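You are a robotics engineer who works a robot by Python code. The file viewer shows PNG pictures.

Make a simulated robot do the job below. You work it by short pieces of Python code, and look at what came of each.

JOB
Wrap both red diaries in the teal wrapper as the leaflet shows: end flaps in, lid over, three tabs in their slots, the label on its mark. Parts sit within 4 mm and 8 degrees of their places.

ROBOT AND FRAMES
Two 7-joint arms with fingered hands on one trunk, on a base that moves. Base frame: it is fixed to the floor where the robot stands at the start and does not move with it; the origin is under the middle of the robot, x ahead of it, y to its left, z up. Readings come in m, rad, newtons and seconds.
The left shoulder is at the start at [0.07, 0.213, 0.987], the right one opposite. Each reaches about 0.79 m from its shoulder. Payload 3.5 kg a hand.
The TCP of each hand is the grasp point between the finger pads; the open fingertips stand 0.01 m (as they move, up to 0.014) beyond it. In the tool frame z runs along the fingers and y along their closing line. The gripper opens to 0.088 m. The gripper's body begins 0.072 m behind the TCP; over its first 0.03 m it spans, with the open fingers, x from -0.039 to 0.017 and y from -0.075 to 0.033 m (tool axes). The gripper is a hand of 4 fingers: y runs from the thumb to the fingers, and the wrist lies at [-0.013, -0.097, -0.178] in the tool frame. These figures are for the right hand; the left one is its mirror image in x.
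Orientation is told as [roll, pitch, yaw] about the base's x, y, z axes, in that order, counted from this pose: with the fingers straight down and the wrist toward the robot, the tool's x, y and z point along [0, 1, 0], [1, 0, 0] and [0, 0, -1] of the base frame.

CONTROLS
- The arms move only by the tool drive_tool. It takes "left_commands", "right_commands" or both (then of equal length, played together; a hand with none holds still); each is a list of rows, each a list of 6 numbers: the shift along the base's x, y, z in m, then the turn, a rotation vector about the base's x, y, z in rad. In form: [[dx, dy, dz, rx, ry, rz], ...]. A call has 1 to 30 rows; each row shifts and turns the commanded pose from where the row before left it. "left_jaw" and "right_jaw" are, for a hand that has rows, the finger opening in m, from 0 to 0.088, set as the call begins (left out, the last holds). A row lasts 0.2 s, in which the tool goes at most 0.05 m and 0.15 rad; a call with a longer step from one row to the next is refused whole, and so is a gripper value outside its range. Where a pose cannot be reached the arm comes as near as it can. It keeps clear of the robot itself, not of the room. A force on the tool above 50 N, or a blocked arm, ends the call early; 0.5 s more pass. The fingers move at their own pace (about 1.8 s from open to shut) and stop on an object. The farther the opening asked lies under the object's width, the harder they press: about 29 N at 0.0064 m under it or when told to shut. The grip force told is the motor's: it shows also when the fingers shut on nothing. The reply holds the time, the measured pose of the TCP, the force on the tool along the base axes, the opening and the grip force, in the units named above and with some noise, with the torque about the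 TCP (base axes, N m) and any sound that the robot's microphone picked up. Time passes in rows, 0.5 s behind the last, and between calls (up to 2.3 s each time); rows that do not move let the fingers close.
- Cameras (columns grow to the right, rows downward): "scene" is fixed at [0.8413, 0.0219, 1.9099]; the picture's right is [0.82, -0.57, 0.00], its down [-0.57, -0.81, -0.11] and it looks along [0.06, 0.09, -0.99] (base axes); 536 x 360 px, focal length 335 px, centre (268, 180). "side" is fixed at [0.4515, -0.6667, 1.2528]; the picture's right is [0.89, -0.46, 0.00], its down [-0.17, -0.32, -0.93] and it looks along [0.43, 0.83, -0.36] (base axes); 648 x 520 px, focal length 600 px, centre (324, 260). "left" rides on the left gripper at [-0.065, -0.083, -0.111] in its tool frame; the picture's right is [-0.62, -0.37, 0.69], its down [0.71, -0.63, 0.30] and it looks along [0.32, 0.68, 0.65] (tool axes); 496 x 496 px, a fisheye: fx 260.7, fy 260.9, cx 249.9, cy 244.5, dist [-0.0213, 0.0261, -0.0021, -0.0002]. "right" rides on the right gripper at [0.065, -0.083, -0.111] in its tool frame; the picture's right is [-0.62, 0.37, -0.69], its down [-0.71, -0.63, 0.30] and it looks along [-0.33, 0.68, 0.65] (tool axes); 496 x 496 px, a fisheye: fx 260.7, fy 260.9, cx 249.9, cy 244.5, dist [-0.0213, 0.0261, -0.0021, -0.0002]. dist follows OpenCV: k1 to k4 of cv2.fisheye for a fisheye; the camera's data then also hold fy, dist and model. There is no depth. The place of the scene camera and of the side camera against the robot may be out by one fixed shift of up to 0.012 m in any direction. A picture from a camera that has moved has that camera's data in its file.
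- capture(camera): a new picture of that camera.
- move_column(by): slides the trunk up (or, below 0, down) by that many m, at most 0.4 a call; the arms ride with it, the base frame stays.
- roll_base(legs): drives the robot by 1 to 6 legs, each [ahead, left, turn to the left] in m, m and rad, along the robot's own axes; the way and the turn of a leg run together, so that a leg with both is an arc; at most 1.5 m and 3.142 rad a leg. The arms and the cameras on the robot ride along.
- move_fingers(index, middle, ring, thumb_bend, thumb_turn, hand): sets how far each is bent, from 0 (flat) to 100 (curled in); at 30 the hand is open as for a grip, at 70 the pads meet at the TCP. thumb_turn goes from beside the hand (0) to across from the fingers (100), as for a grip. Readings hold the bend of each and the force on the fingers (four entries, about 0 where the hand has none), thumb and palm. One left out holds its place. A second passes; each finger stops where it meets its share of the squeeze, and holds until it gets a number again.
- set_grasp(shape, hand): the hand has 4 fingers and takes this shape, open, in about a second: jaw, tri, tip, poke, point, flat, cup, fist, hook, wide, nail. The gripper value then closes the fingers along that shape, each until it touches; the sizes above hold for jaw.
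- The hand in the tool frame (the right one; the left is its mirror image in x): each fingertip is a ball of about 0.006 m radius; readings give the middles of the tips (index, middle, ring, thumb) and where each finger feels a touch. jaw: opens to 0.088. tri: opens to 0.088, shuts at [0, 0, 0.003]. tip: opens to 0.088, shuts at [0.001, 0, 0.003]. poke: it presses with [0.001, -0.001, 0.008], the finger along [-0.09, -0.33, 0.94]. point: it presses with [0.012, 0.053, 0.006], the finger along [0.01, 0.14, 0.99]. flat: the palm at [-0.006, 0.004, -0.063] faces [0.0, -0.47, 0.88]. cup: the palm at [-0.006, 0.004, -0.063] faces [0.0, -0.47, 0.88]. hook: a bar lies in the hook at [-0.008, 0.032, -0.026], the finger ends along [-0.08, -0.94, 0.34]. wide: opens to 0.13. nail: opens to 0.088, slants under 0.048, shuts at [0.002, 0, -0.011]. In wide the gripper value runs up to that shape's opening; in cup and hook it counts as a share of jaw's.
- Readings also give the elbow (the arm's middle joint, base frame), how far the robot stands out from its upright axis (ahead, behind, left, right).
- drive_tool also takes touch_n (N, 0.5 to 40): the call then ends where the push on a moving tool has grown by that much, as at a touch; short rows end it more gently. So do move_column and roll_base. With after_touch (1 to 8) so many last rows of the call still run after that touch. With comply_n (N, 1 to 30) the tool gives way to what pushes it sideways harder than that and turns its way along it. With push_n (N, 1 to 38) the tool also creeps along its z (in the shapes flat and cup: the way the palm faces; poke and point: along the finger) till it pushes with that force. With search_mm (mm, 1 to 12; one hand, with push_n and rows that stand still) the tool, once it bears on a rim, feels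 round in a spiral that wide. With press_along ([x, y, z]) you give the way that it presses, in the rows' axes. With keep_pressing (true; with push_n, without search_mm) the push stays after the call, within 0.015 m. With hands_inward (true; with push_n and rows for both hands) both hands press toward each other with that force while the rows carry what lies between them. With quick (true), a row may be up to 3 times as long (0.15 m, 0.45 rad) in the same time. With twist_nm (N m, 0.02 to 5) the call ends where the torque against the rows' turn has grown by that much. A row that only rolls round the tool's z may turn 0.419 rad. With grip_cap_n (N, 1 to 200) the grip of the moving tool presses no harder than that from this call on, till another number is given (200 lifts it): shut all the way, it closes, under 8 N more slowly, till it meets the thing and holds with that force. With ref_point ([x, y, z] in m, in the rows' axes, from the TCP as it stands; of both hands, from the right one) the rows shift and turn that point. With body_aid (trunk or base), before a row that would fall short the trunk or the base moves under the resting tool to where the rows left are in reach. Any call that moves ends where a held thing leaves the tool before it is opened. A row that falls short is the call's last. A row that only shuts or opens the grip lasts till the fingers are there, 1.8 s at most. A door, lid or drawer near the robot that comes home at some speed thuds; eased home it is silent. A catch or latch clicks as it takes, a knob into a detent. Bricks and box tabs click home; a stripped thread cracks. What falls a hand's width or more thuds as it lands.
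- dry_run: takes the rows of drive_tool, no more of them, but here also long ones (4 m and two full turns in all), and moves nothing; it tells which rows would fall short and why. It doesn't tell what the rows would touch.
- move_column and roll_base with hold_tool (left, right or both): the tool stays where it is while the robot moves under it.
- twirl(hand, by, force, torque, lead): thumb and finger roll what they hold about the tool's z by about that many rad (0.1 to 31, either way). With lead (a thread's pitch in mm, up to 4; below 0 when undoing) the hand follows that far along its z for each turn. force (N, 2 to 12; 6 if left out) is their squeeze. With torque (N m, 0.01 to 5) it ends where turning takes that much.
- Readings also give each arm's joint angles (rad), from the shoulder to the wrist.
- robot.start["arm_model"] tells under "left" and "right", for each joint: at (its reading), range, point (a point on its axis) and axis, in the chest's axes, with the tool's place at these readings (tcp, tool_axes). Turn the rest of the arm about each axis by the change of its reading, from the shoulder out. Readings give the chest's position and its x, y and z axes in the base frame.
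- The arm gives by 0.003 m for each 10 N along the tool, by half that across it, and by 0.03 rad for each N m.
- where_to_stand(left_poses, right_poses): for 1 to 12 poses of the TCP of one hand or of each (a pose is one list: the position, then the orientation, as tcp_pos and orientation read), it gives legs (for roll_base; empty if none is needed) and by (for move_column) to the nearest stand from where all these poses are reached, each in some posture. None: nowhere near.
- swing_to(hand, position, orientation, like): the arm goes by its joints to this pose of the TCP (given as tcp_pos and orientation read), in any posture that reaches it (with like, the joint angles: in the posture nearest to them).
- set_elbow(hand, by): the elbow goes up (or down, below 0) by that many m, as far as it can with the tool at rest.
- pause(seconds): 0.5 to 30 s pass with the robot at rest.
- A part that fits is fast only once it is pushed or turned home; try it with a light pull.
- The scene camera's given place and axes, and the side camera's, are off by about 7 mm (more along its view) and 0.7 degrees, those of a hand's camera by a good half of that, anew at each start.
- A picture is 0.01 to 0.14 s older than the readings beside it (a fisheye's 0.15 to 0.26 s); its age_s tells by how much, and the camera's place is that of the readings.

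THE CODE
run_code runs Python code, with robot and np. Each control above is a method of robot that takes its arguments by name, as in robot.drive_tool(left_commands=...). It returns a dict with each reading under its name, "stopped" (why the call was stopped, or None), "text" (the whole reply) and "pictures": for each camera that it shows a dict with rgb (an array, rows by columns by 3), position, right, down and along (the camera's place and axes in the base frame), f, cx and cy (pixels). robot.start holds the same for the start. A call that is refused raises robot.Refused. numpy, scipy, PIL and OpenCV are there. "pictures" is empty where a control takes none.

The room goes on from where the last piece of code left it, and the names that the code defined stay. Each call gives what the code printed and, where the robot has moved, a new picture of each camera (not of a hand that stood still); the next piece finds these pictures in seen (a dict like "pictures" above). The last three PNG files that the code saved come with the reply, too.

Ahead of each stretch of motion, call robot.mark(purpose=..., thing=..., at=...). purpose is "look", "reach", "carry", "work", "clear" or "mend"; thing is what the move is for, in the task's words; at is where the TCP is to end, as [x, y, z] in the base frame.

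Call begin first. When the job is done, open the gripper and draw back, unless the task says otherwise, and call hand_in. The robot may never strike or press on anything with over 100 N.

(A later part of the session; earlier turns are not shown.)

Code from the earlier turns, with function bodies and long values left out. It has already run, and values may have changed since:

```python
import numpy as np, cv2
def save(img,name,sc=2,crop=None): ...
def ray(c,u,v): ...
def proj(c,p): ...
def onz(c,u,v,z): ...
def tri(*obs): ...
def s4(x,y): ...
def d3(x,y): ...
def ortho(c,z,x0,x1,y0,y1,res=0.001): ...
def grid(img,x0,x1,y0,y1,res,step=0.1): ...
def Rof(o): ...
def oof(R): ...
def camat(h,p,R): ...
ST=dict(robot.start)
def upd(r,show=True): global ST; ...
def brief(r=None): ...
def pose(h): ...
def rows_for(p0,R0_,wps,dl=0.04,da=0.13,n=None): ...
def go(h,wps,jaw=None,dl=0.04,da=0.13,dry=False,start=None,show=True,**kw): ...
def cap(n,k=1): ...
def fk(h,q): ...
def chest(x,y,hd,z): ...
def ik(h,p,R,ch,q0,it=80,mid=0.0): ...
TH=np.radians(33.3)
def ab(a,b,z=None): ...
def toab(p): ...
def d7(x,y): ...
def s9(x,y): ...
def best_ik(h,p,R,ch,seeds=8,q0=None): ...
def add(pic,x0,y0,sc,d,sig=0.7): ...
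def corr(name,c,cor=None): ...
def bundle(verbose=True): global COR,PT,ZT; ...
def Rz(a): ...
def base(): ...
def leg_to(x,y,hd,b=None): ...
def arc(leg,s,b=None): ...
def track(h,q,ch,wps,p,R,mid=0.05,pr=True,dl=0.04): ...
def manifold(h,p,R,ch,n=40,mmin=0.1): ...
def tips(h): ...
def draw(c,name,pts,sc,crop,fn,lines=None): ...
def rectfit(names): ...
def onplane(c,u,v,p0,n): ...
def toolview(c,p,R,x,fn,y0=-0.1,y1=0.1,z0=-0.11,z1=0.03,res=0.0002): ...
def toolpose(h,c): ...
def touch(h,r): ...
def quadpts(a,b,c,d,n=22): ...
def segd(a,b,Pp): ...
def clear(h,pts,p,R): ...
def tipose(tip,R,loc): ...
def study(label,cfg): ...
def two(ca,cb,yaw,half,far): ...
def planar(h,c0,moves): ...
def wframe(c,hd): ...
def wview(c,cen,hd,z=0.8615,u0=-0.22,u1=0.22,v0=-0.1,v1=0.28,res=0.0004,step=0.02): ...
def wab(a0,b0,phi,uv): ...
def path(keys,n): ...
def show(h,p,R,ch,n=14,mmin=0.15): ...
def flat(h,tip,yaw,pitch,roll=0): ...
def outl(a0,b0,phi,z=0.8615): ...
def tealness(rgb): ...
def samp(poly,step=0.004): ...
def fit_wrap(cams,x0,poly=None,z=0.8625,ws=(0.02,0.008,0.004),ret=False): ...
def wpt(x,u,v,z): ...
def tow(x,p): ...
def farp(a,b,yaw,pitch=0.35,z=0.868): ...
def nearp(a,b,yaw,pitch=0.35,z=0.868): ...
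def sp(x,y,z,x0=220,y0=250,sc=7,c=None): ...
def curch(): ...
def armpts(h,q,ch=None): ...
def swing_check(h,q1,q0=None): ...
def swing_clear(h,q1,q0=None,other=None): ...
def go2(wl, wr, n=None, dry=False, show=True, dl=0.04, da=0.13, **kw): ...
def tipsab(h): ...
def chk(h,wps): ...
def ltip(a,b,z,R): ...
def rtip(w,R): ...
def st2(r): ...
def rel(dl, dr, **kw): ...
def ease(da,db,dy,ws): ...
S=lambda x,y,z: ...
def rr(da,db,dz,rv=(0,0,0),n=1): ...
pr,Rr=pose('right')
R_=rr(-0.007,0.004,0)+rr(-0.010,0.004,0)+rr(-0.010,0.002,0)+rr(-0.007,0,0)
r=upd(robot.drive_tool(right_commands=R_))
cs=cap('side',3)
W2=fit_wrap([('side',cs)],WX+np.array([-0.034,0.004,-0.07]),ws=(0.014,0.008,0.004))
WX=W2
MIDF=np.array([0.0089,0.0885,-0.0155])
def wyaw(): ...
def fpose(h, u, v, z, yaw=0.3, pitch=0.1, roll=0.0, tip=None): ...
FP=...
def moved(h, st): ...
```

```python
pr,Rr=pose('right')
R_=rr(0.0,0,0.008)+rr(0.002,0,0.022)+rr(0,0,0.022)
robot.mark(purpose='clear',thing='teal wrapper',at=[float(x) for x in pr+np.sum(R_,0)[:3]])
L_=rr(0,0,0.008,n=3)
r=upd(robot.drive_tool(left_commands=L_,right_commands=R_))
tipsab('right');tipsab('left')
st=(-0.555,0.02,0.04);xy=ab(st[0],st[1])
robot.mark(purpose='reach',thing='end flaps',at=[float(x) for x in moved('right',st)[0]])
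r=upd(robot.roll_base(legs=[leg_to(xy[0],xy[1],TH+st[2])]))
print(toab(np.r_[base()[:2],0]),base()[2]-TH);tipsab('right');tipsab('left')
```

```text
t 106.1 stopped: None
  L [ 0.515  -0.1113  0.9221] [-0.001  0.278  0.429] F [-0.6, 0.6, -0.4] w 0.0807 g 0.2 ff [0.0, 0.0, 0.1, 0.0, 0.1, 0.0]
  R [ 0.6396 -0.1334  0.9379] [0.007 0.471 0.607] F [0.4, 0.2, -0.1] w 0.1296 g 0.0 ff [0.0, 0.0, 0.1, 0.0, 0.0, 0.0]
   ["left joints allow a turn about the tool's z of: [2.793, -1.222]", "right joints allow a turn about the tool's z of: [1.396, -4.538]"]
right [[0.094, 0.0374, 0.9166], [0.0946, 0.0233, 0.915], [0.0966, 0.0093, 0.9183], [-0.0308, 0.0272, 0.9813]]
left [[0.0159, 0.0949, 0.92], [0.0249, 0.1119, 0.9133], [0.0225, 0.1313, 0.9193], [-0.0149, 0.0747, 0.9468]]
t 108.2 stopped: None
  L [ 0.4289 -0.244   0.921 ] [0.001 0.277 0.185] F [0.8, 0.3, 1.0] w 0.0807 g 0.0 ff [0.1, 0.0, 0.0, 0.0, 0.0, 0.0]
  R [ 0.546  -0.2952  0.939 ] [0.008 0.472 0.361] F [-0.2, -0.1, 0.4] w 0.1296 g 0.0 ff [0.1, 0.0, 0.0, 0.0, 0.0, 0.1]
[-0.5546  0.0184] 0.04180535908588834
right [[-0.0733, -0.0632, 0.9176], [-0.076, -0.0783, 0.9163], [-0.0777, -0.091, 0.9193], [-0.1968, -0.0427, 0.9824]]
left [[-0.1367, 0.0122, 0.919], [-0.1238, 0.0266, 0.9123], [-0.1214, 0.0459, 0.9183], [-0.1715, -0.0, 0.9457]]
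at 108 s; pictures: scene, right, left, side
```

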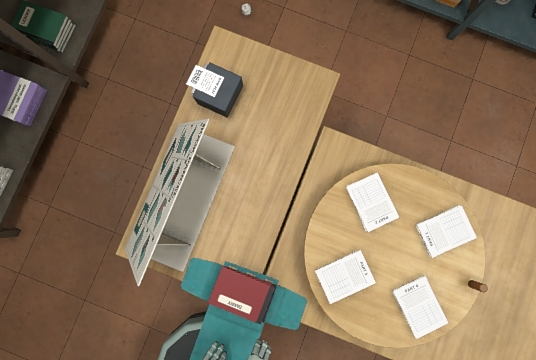

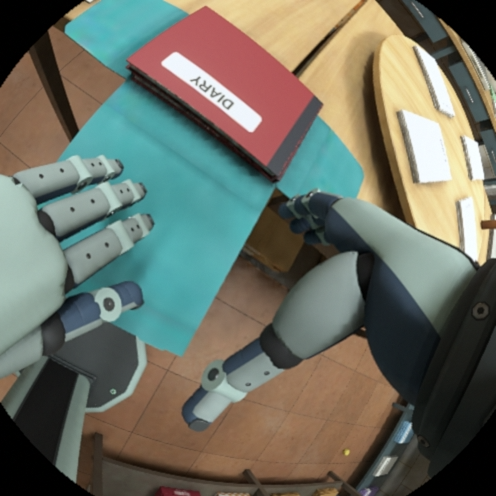

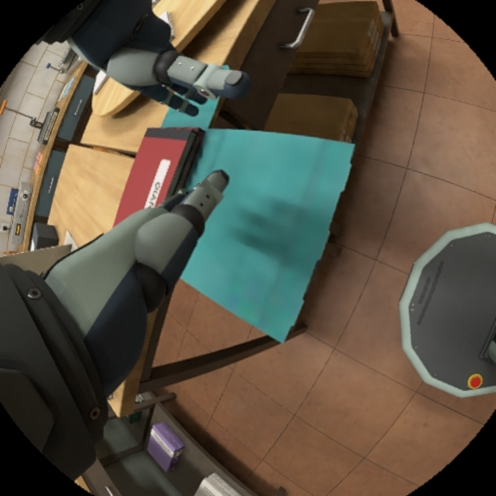

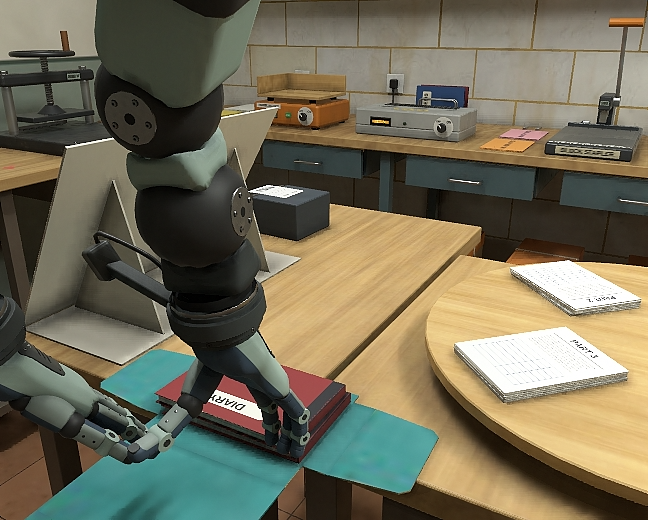

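```python
cs=cap('side',3);cr=cap('right',2);cl=cap('left',2);cc=cap('scene',3)
W2=fit_wrap([('side',cs)],WX,ws=(0.008,0.004))
for n,c in(('right',cr),('left',cl),('scene',cc)): fit_wrap([(n,c)],W2,ws=(0.008,0.004))
WX=W2
robot.mark(purpose='reach',thing='end flaps',at=[float(x) for x in fpose('right',*FP[2])[0]])
r=upd(robot.move_fingers(hand='right',index=50,middle=0,ring=0,thumb_bend=32,thumb_turn=0))
r=upd(robot.move_fingers(hand='left',index=50))
for h in('left','right'): print(ST[h+'_fingertips'],ST[h+'_bend'])
wl=[fpose('left',0.14,0.12,0.90)]+[fpose('left',*FP[i]) for i in (1,2)]
wr=[fpose('right',0.14,0.10,0.90)]+[fpose('right',*FP[i]) for i in (1,2)]
go2(wl,wr,dry=True)
```

```text
wrapper a,b [0.022  0.0199] phi 87.9 n 166 grow 0.0001 rms 0.0007
wrapper a,b [0.0246 0.02  ] phi 88.4 n 143 grow -0.0004 rms 0.0007
wrapper a,b [0.0186 0.0206] phi 88.6 n 89 grow -0.0012 rms 0.0006
wrapper a,b [0.0208 0.0203] phi 88.0 n 38 grow -0.0001 rms 0.0002
t 109.4 stopped: None
  L [ 0.4288 -0.244   0.921 ] [0.001 0.277 0.185] F [0.6, 0.3, 0.4] w 0.0807 g 0.0 ff [0.0, 0.1, 0.0, 0.1, 0.0, 0.1]
  R [ 0.5458 -0.2953  0.939 ] [0.004 0.471 0.363] F [-0.6, 0.2, -0.2] w 0.0729 g 0.2 ff [0.0, 0.1, 0.1, 0.0, 0.0, 0.0]
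t 110.7 stopped: None
  L [ 0.4288 -0.244   0.921 ] [0.001 0.277 0.185] F [0.1, -0.1, -0.2] w 0.0389 g 0.1 ff [0.1, 0.0, 0.1, 0.0, 0.1, 0.0]
  R [ 0.5459 -0.2953  0.939 ] [0.004 0.471 0.363] F [-0.1, 0.4, -0.2] w 0.0968 g 0.1 ff [0.0, 0.1, 0.0, 0.1, 0.1, 0.1]
[[-0.0053, 0.0342, 0.0041], [0.0088, 0.0891, -0.0163], [0.0276, 0.0824, -0.0206], [-0.034, 0.0473, -0.0384]] [44.0, 0.0, 0.0, 33.0, 5.0]
[[0.0045, 0.0275, 0.0031], [-0.0092, 0.0887, -0.0166], [-0.0266, 0.0818, -0.0209], [0.0851, -0.0304, -0.048]] [50.0, 1.0, 0.0, 33.0, 16.0]
9 every row is in reach
left fingertips at the last pose, as now bent (base frame): [[0.474, -0.091, 0.829], [0.524, -0.06, 0.844], [0.511, -0.044, 0.849], [0.499, -0.113, 0.871]]
right fingertips at the last pose, as now bent (base frame): [[0.633, -0.324, 0.83], [0.682, -0.283, 0.843], [0.693, -0.299, 0.848], [0.537, -0.318, 0.887]]
at 111 s; pictures: scene, right, left, side
```

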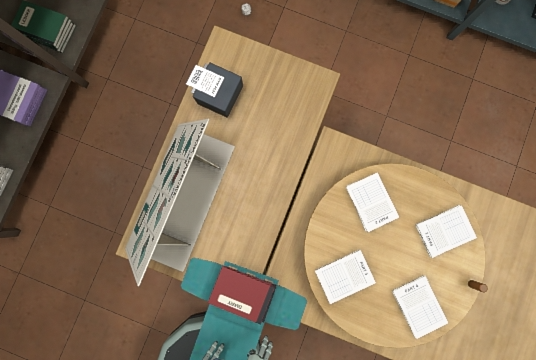

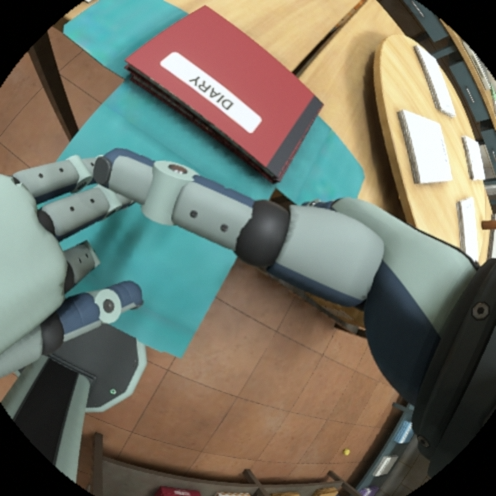

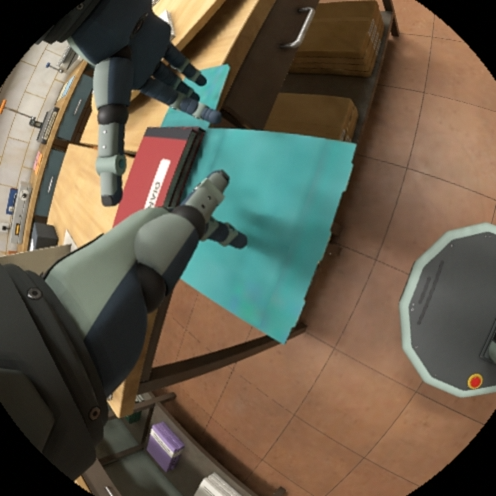

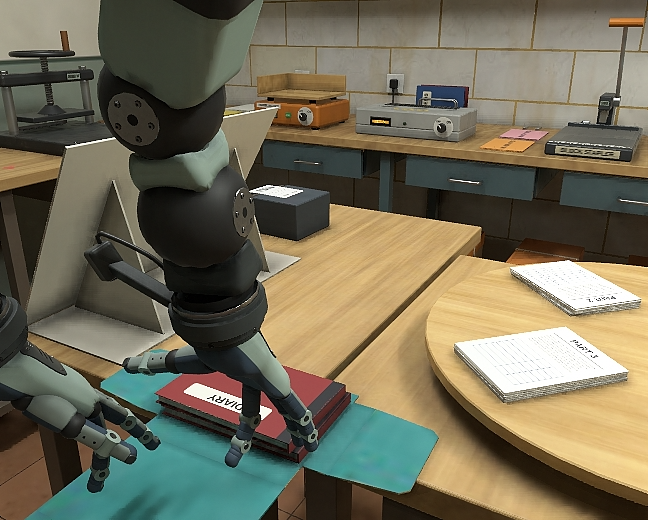

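```python
r=robot.capture(camera='right');print(r['text'])
print(r.keys())
```

```text
taken
dict_keys(['stopped', 'text', 'taken', 'pictures'])
at 111 s; pictures: none, as the robot has not moved
```

```python
wl=[fpose('left',0.142,0.115,0.895),fpose('left',0.140,0.078,0.846),fpose('left',0.137,0.046,0.842)]
wr=[fpose('right',0.142,0.095,0.895),fpose('right',0.140,0.076,0.846),fpose('right',0.137,0.043,0.842)]
robot.mark(purpose='reach',thing='end flaps',at=[float(x) for x in wr[-1][0]])
r=go2(wl,wr,n=[5,2,2])
st2(r);print(ST['right_fingertips'])
cs=cap('side',3);cr=cap('right',2);cl=cap('left',2)
save(np.hstack([cl['rgb'],cr['rgb']]),'/tmp/h.png',1.8)
```

```text
t 113.0 stopped: None
  L [ 0.4417 -0.0963  0.8366] [-0.003  0.104  0.315] F [-0.7, -1.5, -0.8] w 0.0403 g 0.4 ff [0.0, 0.6, 0.1, 0.0, 0.0, 0.0]
  R [ 0.6233 -0.3456  0.8349] [0.004 0.102 0.918] F [-0.7, -0.5, 0.6] w 0.1063 g 0.4 ff [0.0, 0.1, 0.3, 0.1, 0.0, 0.1]
   ["left joints allow a turn about the tool's z of: [3.316, -2.443]", "right joints allow a turn about the tool's z of: [4.014, -3.491]"]
left [[-0.093, 0.1574, 0.8303], [-0.0292, 0.1545, 0.8435], [-0.0302, 0.1743, 0.8485], [-0.0783, 0.1236, 0.87]]
  touch [None, [-0.0341, 0.1577, 0.8621], None, None] F ab [-1.4 -0.9 -0.8] bend [50.0, 0.0, 0.0, 33.0, 5.0]
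right [[-0.0797, -0.1252, 0.829], [-0.0143, -0.1165, 0.8427], [-0.0159, -0.1359, 0.8467], [-0.1478, -0.0571, 0.9041]]
  touch [] F ab [-0.9 -0.   0.6] bend [50.0, 0.0, 0.0, 33.0, 1.0]
[[0.0045, 0.0275, 0.0031], [-0.0088, 0.0904, -0.0171], [-0.0266, 0.0821, -0.0204], [0.0916, -0.0217, -0.067]]
at 113 s; pictures: scene, right, left, side, h.png
```

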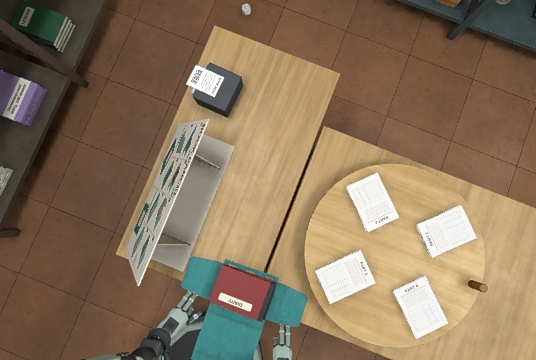

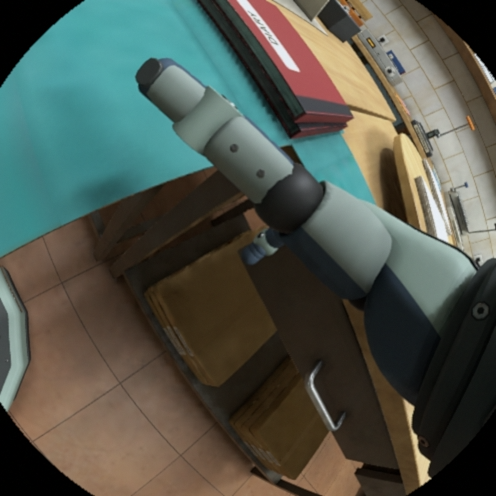

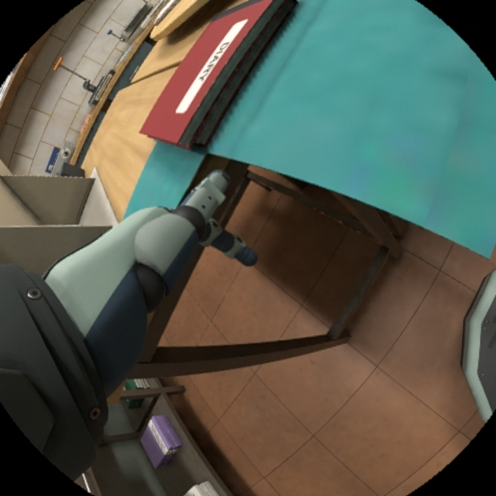

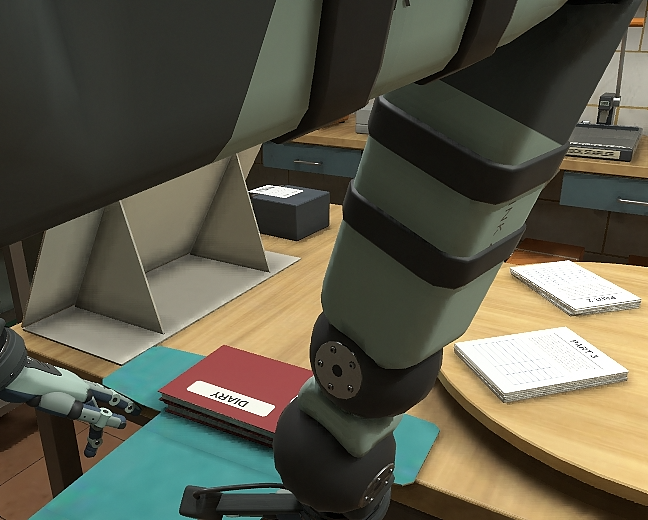

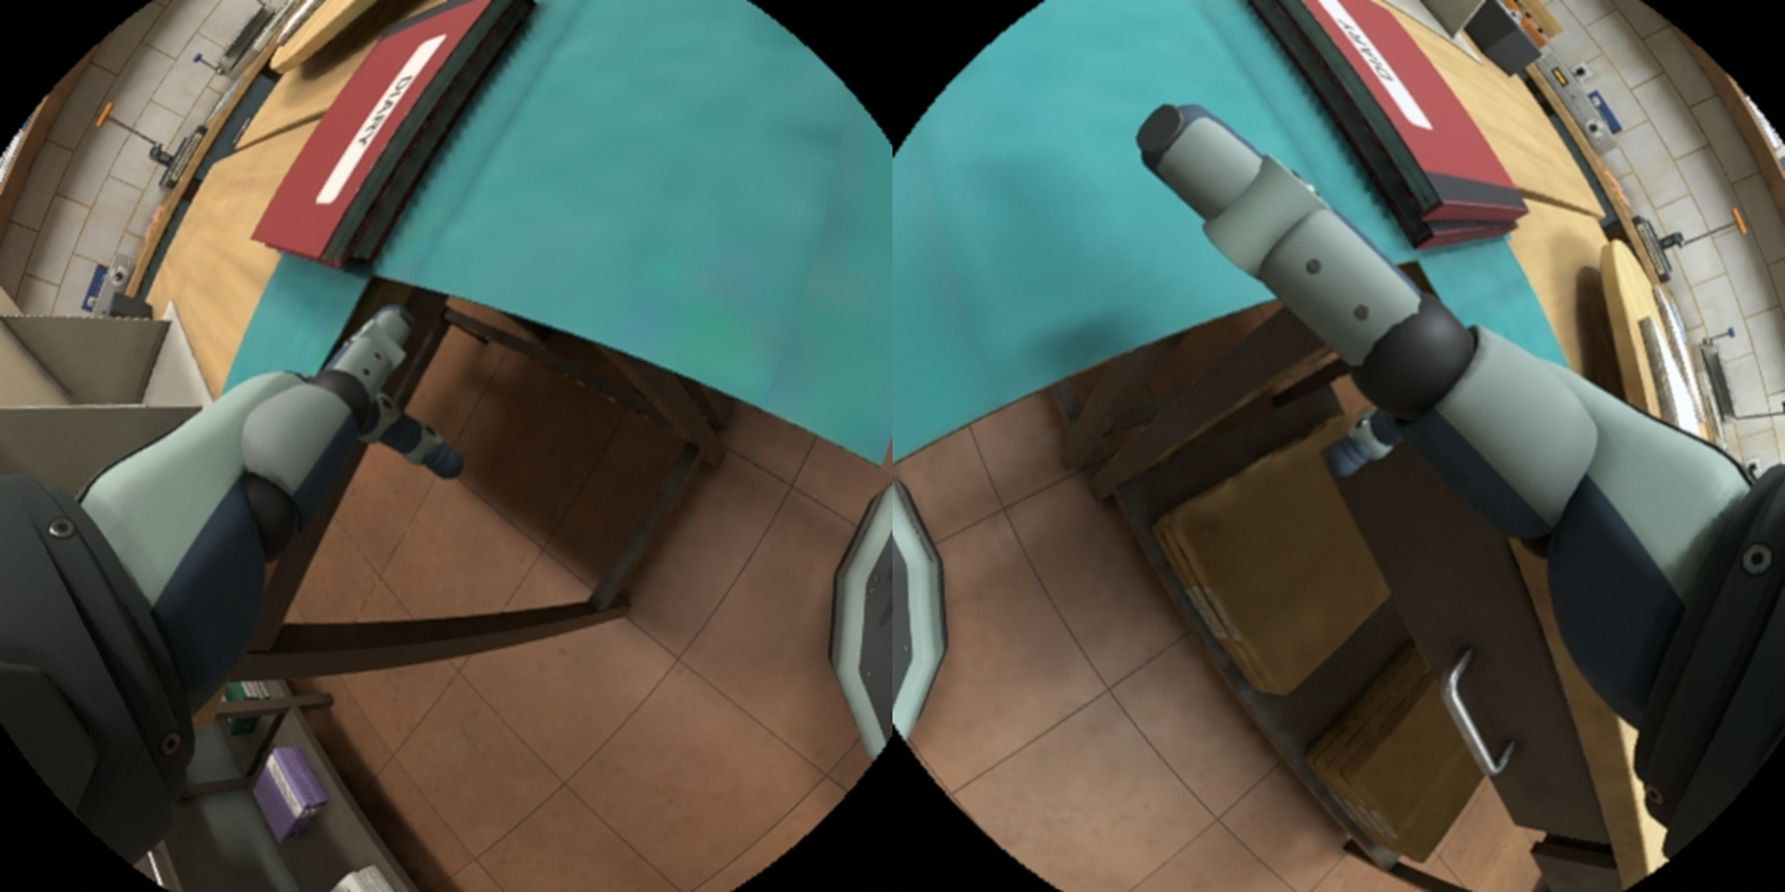

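```python
cc=cap('scene',3)
W2=fit_wrap([('side',cs)],WX+[0.003,0,0.01],ws=(0.008,0.004))
for n,c in(('right',cr),('left',cl),('scene',cc)): 
    try: fit_wrap([(n,c)],W2,ws=(0.008,0.004))
    except Exception as e: print(e)
save(cs['rgb'],'/tmp/s.png',8,(60,340,220,470))
save(cc['rgb'],'/tmp/c.png',8,(160,245,320,360))
print(ST['left_touch'],ST['left_fingertips'])
for h in('left','right'): print([tow(W2,t).round(4) for t in tips(h)])
```

```text
wrapper a,b [0.0299 0.0223] phi 86.7 n 93 grow 0.0004 rms 0.0007
wrapper a,b [0.0309 0.0252] phi 87.4 n 29 grow 0.0030 rms 0.0002
index 0 is out of bounds for axis 1 with size 0
wrapper a,b [0.0274 0.0219] phi 86.9 n 37 grow -0.0001 rms 0.0002
[None, [0.0106, 0.0816, -0.0342], None, None] [[-0.0051, 0.0284, 0.0034], [0.0088, 0.0891, -0.0163], [0.0276, 0.0824, -0.0206], [-0.034, 0.0473, -0.0384]]
[array([-0.1419,  0.1149]), array([-0.1353,  0.0513]), array([-0.1551,  0.0513]), array([-0.1073,  0.1022])]
[array([0.141 , 0.1179]), array([0.136 , 0.0521]), array([0.1553, 0.0548]), array([0.069 , 0.1819])]
at 113 s; pictures: s.png, c.png
```

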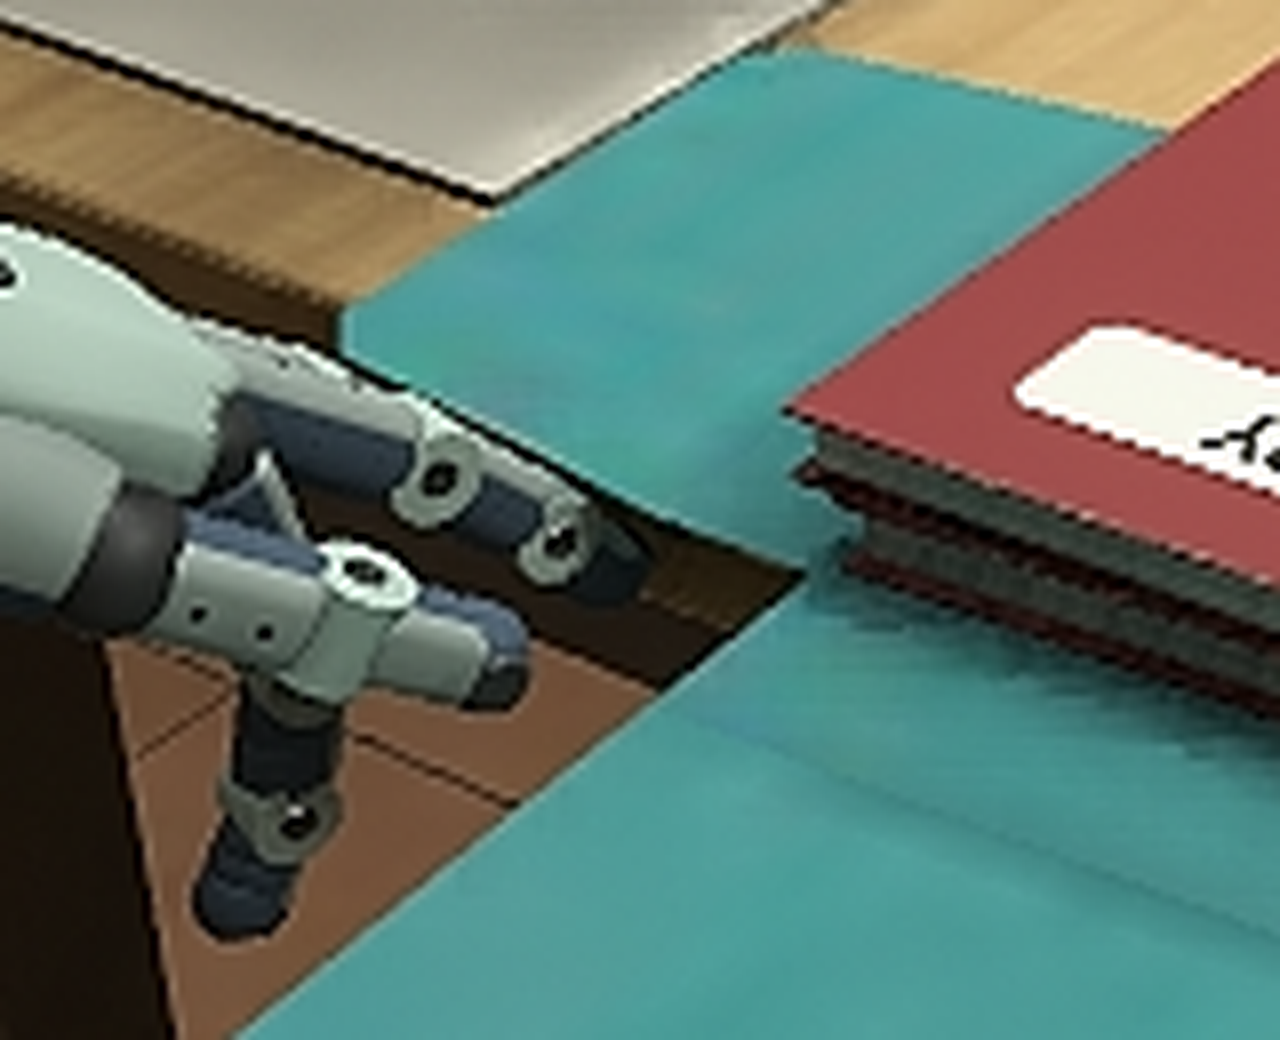

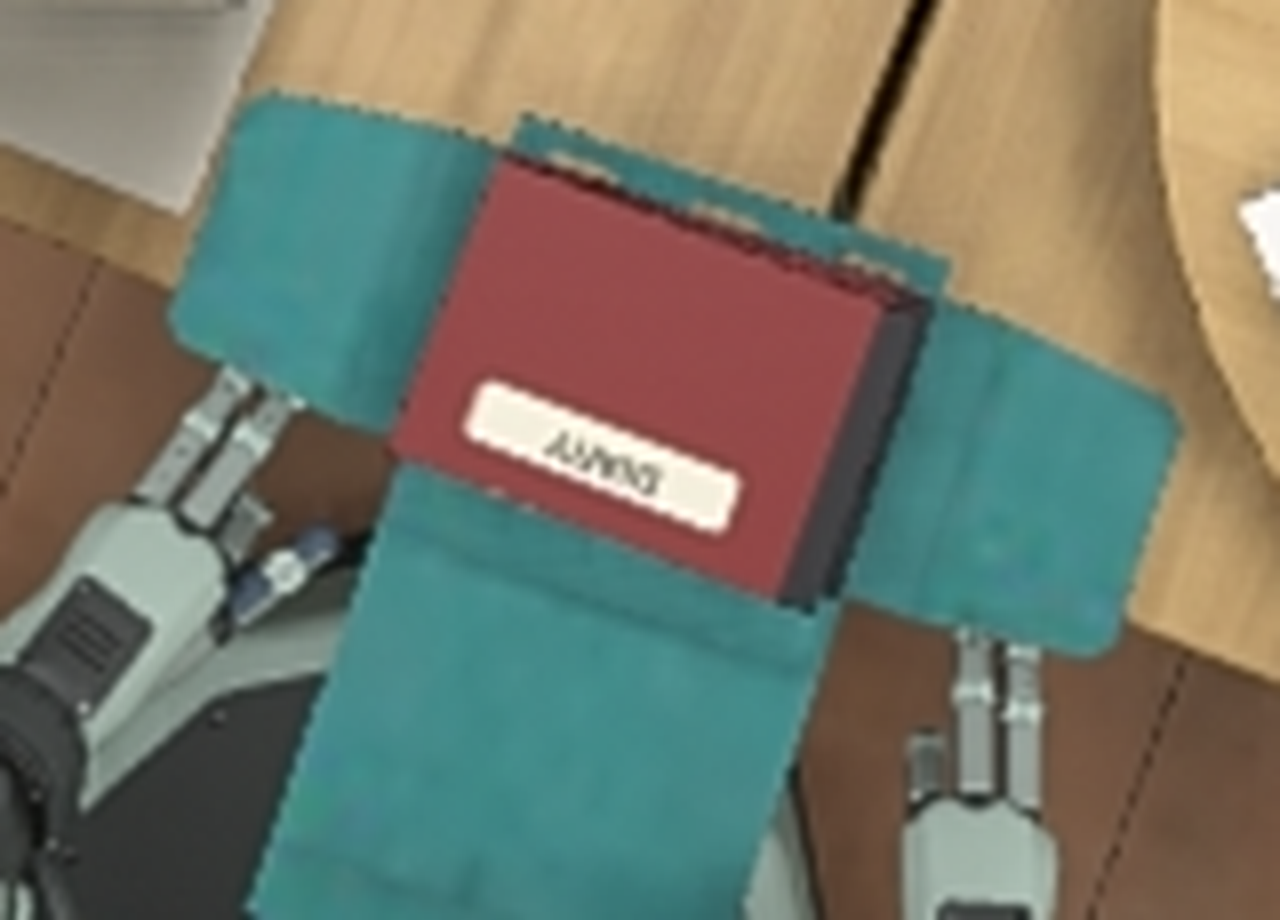

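```python
WX=np.array([0.029,0.022,np.radians(86.8)])
wl=[fpose('left',0.136,0.050,0.838,pitch=-0.05),fpose('left',0.136,0.047,0.839,pitch=-0.2),fpose('left',0.136,0.047,0.868,pitch=-0.2)]
wr=[fpose('right',0.136,0.050,0.839,pitch=0.0),fpose('right',0.136,0.044,0.840,pitch=-0.09),fpose('right',0.136,0.044,0.868,pitch=-0.2)]
for h,w in(('left',wl),('right',wr)):
    p,R=w[1];print([np.r_[toab(t),t[2]].round(4) for t in p+np.array(ST[h+'_fingertips'])@R.T])
go2(wl,wr,n=[2,2,4],dry=True)
```

```text
[array([-0.0824,  0.1549,  0.8085]), array([-0.0251,  0.155 ,  0.8399]), array([-0.0278,  0.175 ,  0.8428]), array([-0.0795,  0.1244,  0.8533])]
[array([-0.0674, -0.1243,  0.816 ]), array([-0.0057, -0.1155,  0.8418]), array([-0.0076, -0.1352,  0.8443]), array([-0.1496, -0.0619,  0.8814])]
8 every row is in reach
left fingertips at the last pose, as now bent (base frame): [[0.479, -0.088, 0.837], [0.528, -0.057, 0.868], [0.514, -0.041, 0.871], [0.499, -0.112, 0.882]]
right fingertips at the last pose, as now bent (base frame): [[0.648, -0.312, 0.838], [0.692, -0.275, 0.869], [0.702, -0.292, 0.872], [0.541, -0.312, 0.897]]
at 113 s; pictures: scene, side
```

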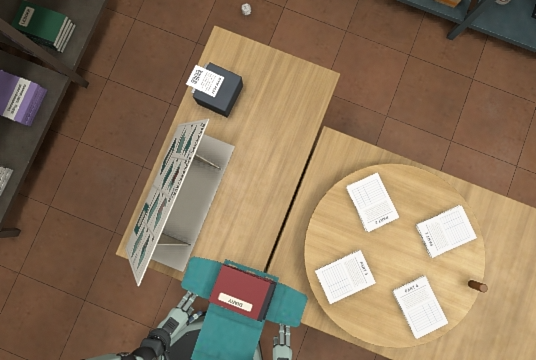

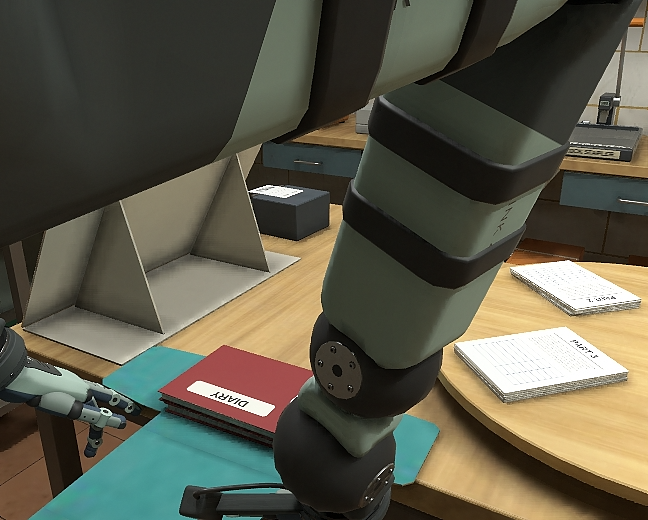

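```python
wr=[fpose('right',0.136,0.051,0.839,pitch=0.0),fpose('right',0.136,0.0455,0.840,pitch=-0.09),fpose('right',0.136,0.0455,0.868,pitch=-0.2)]
robot.mark(purpose='work',thing='end walls and flaps',at=[float(x) for x in wr[-1][0]])
r=go2(wl,wr,n=[2,2,4])
st2(r)
cs=cap('side',3);cr=cap('right',2);cl=cap('left',2);cc=cap('scene',3)
save(np.hstack([cl['rgb'],cr['rgb']]),'/tmp/h.png',1.6)
save(cs['rgb'],'/tmp/s.png',3,(20,300,460,520))
save(cc['rgb'],'/tmp/c.png',7,(160,245,320,360))
```

```text
t 115.2 stopped: None
  L [ 0.4512 -0.0932  0.8349] [ 0.005 -0.204  0.338] F [-0.2, 0.2, -0.6] w 0.0403 g 0.1 ff [0.1, 0.1, 0.0, 0.1, 0.1, 0.1]
  R [ 0.6334 -0.3389  0.8358] [ 0.002 -0.196  0.931] F [0.2, -0.5, -1.1] w 0.1063 g 0.9 ff [0.0, 1.6, 0.0, 0.0, 0.0, 0.0]
   ["left joints allow a turn about the tool's z of: [2.967, -0.349]", "right joints allow a turn about the tool's z of: [0.349, -2.967]"]
left [[-0.0825, 0.1553, 0.8373], [-0.0254, 0.1553, 0.869], [-0.0281, 0.1753, 0.8719], [-0.0798, 0.1246, 0.8819]]
  touch [] F ab [-0.1  0.3 -0.6] bend [50.0, 0.0, 0.0, 33.0, 5.0]
right [[-0.0672, -0.1246, 0.8381], [-0.0063, -0.118, 0.8746], [-0.0096, -0.1377, 0.8716], [-0.1552, -0.0642, 0.8975]]
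  touch [None, [-0.0071, -0.1136, 0.8818], None, None] F ab [-0.1 -0.5 -1.1] bend [50.0, 0.0, 0.0, 34.0, 1.0]
at 115 s; pictures: scene, right, left, side, h.png, s.png, c.png
```

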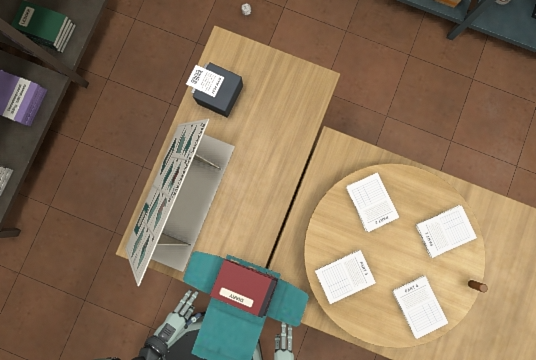

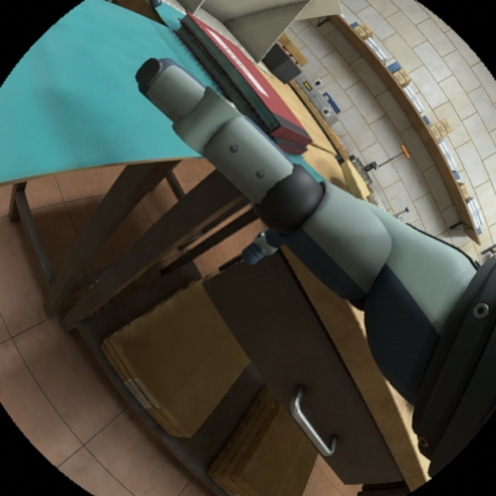

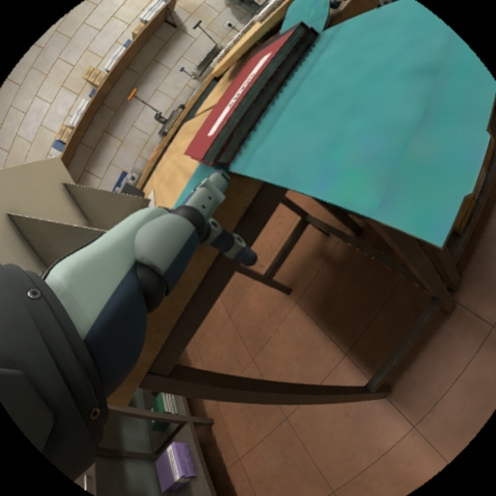

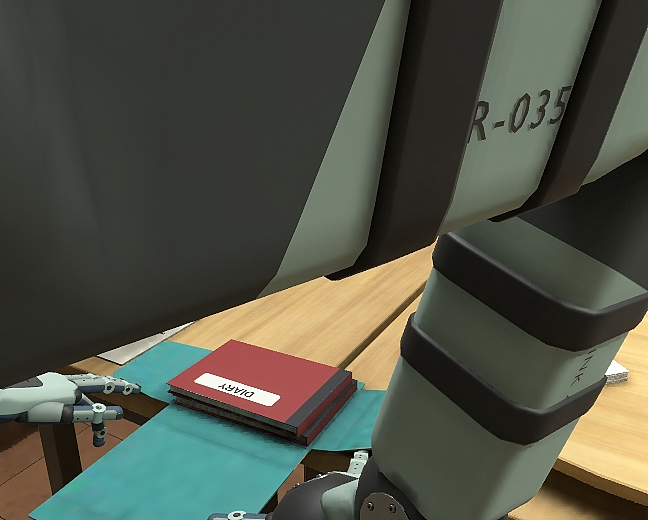

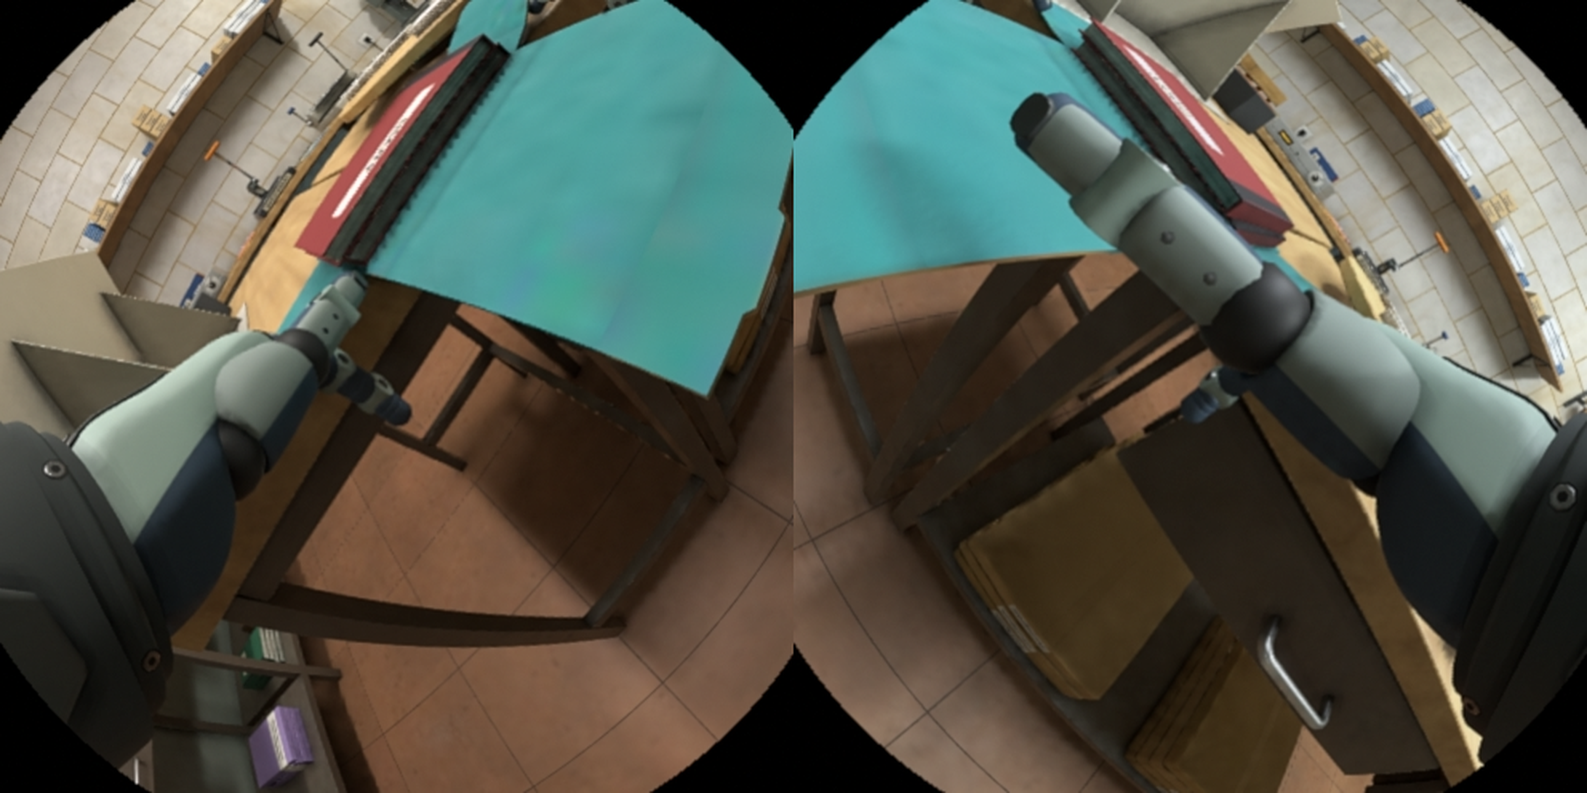

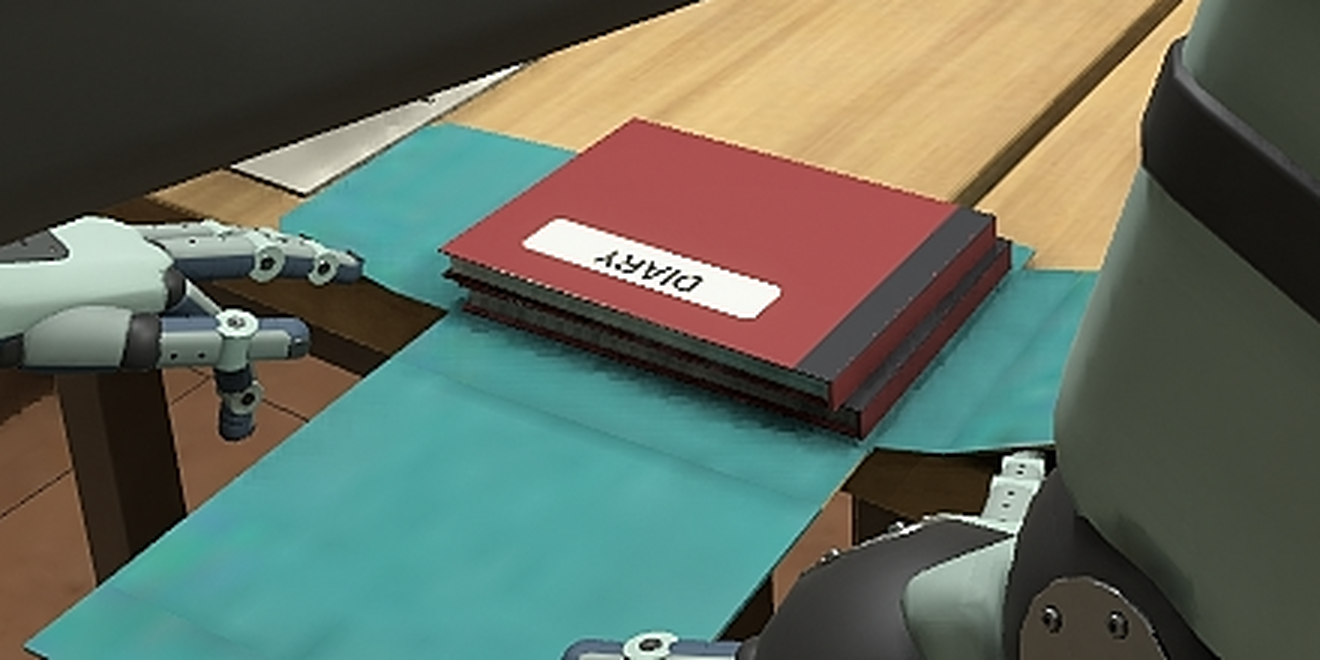

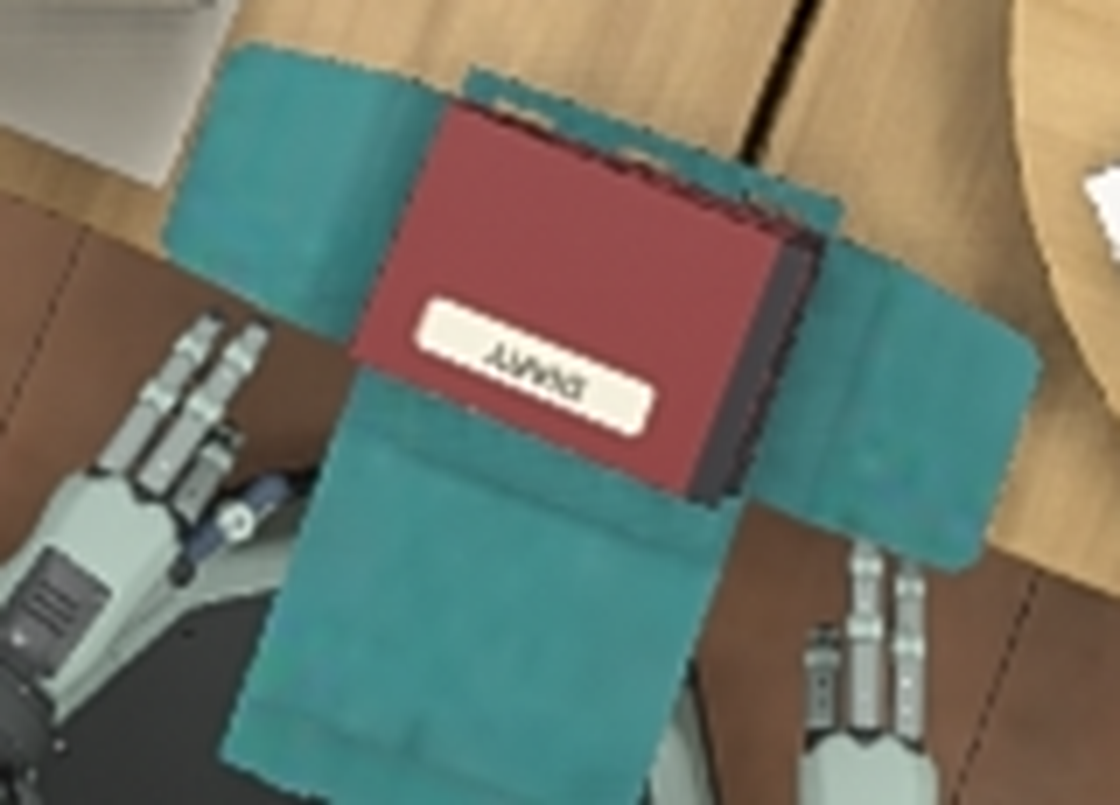

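```python
PL=np.array([(0.088,0.0595),(0.088,0.24),(-0.088,0.24),(-0.088,0.0595),(-0.116,0.059),(-0.183,0.05),(-0.19,0.042),(-0.19,-0.042),(-0.183,-0.05),(-0.116,-0.058),(-0.088,-0.058),(-0.088,-0.072),(0.088,-0.072)])
g=np.array([0.039,0.022,np.radians(89.5)])
W2=fit_wrap([('side',cs)],g,poly=PL,ws=(0.012,0.008,0.004))
W3=fit_wrap([('scene',cc)],W2,poly=PL,ws=(0.008,0.004))
dc=corr('side',cs)
for n,(x,y,z) in dict(uNL=(440,251,.8873),uFL=(635,117,.8873),uFR=(995,214,.8873),uNR=(833,381,.8873),bNR=(862,440,.8625),bNL=(462,310,.8625),inL=(449,310,.8625),inR=(874,449,.8625),lidL=(24,650,.8625),cR=(1035,250,.8625)).items():
    q=sp(x,y,z,20,300,3,dc);print(n,q.round(4),tow(W2,ab(*q,z)).round(4))
draw(cs,'side',None,3,(20,300,460,520),'/tmp/s.png',lines=[outl(*W2,0.8625)])
```

```text
wrapper a,b [0.0442 0.0254] phi 87.2 n 89 grow -0.0002 rms 0.0008
wrapper a,b [0.0418 0.0226] phi 87.8 n 24 grow -0.0000 rms 0.0003
uNL [-0.0178  0.111 ] [-0.0886  0.0577]
uFL [0.0973 0.1111] [-0.083  -0.0573]
uFR [ 0.1037 -0.053 ] [ 0.0812 -0.0555]
uNR [-0.0123 -0.0531] [0.0756 0.0604]
bNR [-0.0062 -0.0601] [0.0829 0.0546]
bNL [-0.0155  0.1055] [-0.083   0.0557]
inL [-0.0179  0.1097] [-0.0872  0.0578]
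inR [-0.0082 -0.0659] [0.0885 0.0569]
lidL [-0.2006  0.0994] [-0.086   0.2409]
cR [ 0.124  -0.0606] [ 0.0898 -0.0754]
at 115 s; pictures: s.png
```

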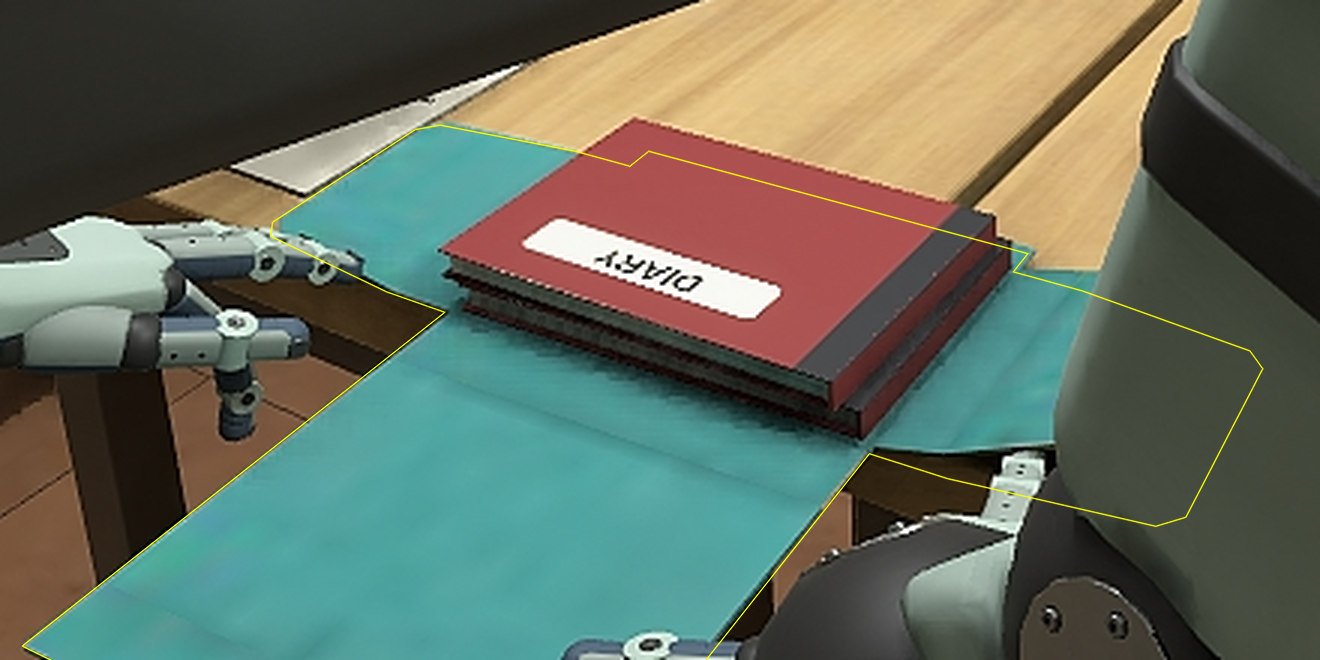

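```python
print(ST['right_fingertips'],ST['right_touch'])
WX=np.array([0.0438,0.0243,np.radians(87.3)])
wl=[fpose('left',0.135,0.06,0.915,pitch=0.05),fpose('left',0.07,0.015,0.915,pitch=0.35),fpose('left',0.045,0.0,0.8975,pitch=0.45)]
chk('left',wl)
p,R=wl[-1];print([np.r_[tow(WX,t),t[2]].round(4) for t in p+np.array(ST['left_fingertips'])@R.T])
go('left',wl,dry=True)
```

```text
[[0.0045, 0.0275, 0.0031], [-0.0101, 0.093, -0.0211], [-0.0275, 0.0827, -0.0201], [0.0916, -0.0217, -0.067]] [None, [-0.0057, 0.0951, -0.028], None, None]
now clr 0.169
 err 0.0001 [ 1.89  0.6   0.76  2.13  0.59  0.6  -0.58] clr 0.138 elbow [-0.247  0.393  1.294] wrist [-0.193  0.204  1.086]
 err 0.0001 [ 1.91  0.25  0.91  1.66  0.84 -0.01 -0.46] clr 0.112 elbow [-0.211  0.296  1.312] wrist [-0.088  0.127  1.131]
 err 0.0002 [ 1.84  0.1   0.91  1.39  0.88 -0.21 -0.52] clr 0.113 elbow [-0.201  0.252  1.295] wrist [-0.051  0.097  1.124]
[array([-0.05  ,  0.0637,  0.9066]), array([-0.0446, -0.0008,  0.898 ]), array([-0.0638, -0.0024,  0.9047]), array([-0.012 ,  0.0386,  0.936 ])]
6 every row is in reach
left fingertips at the last pose, as now bent (base frame): [[0.576, -0.125, 0.907], [0.631, -0.091, 0.897], [0.621, -0.075, 0.904], [0.619, -0.141, 0.937]]
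at 115 s; pictures: scene, side
```

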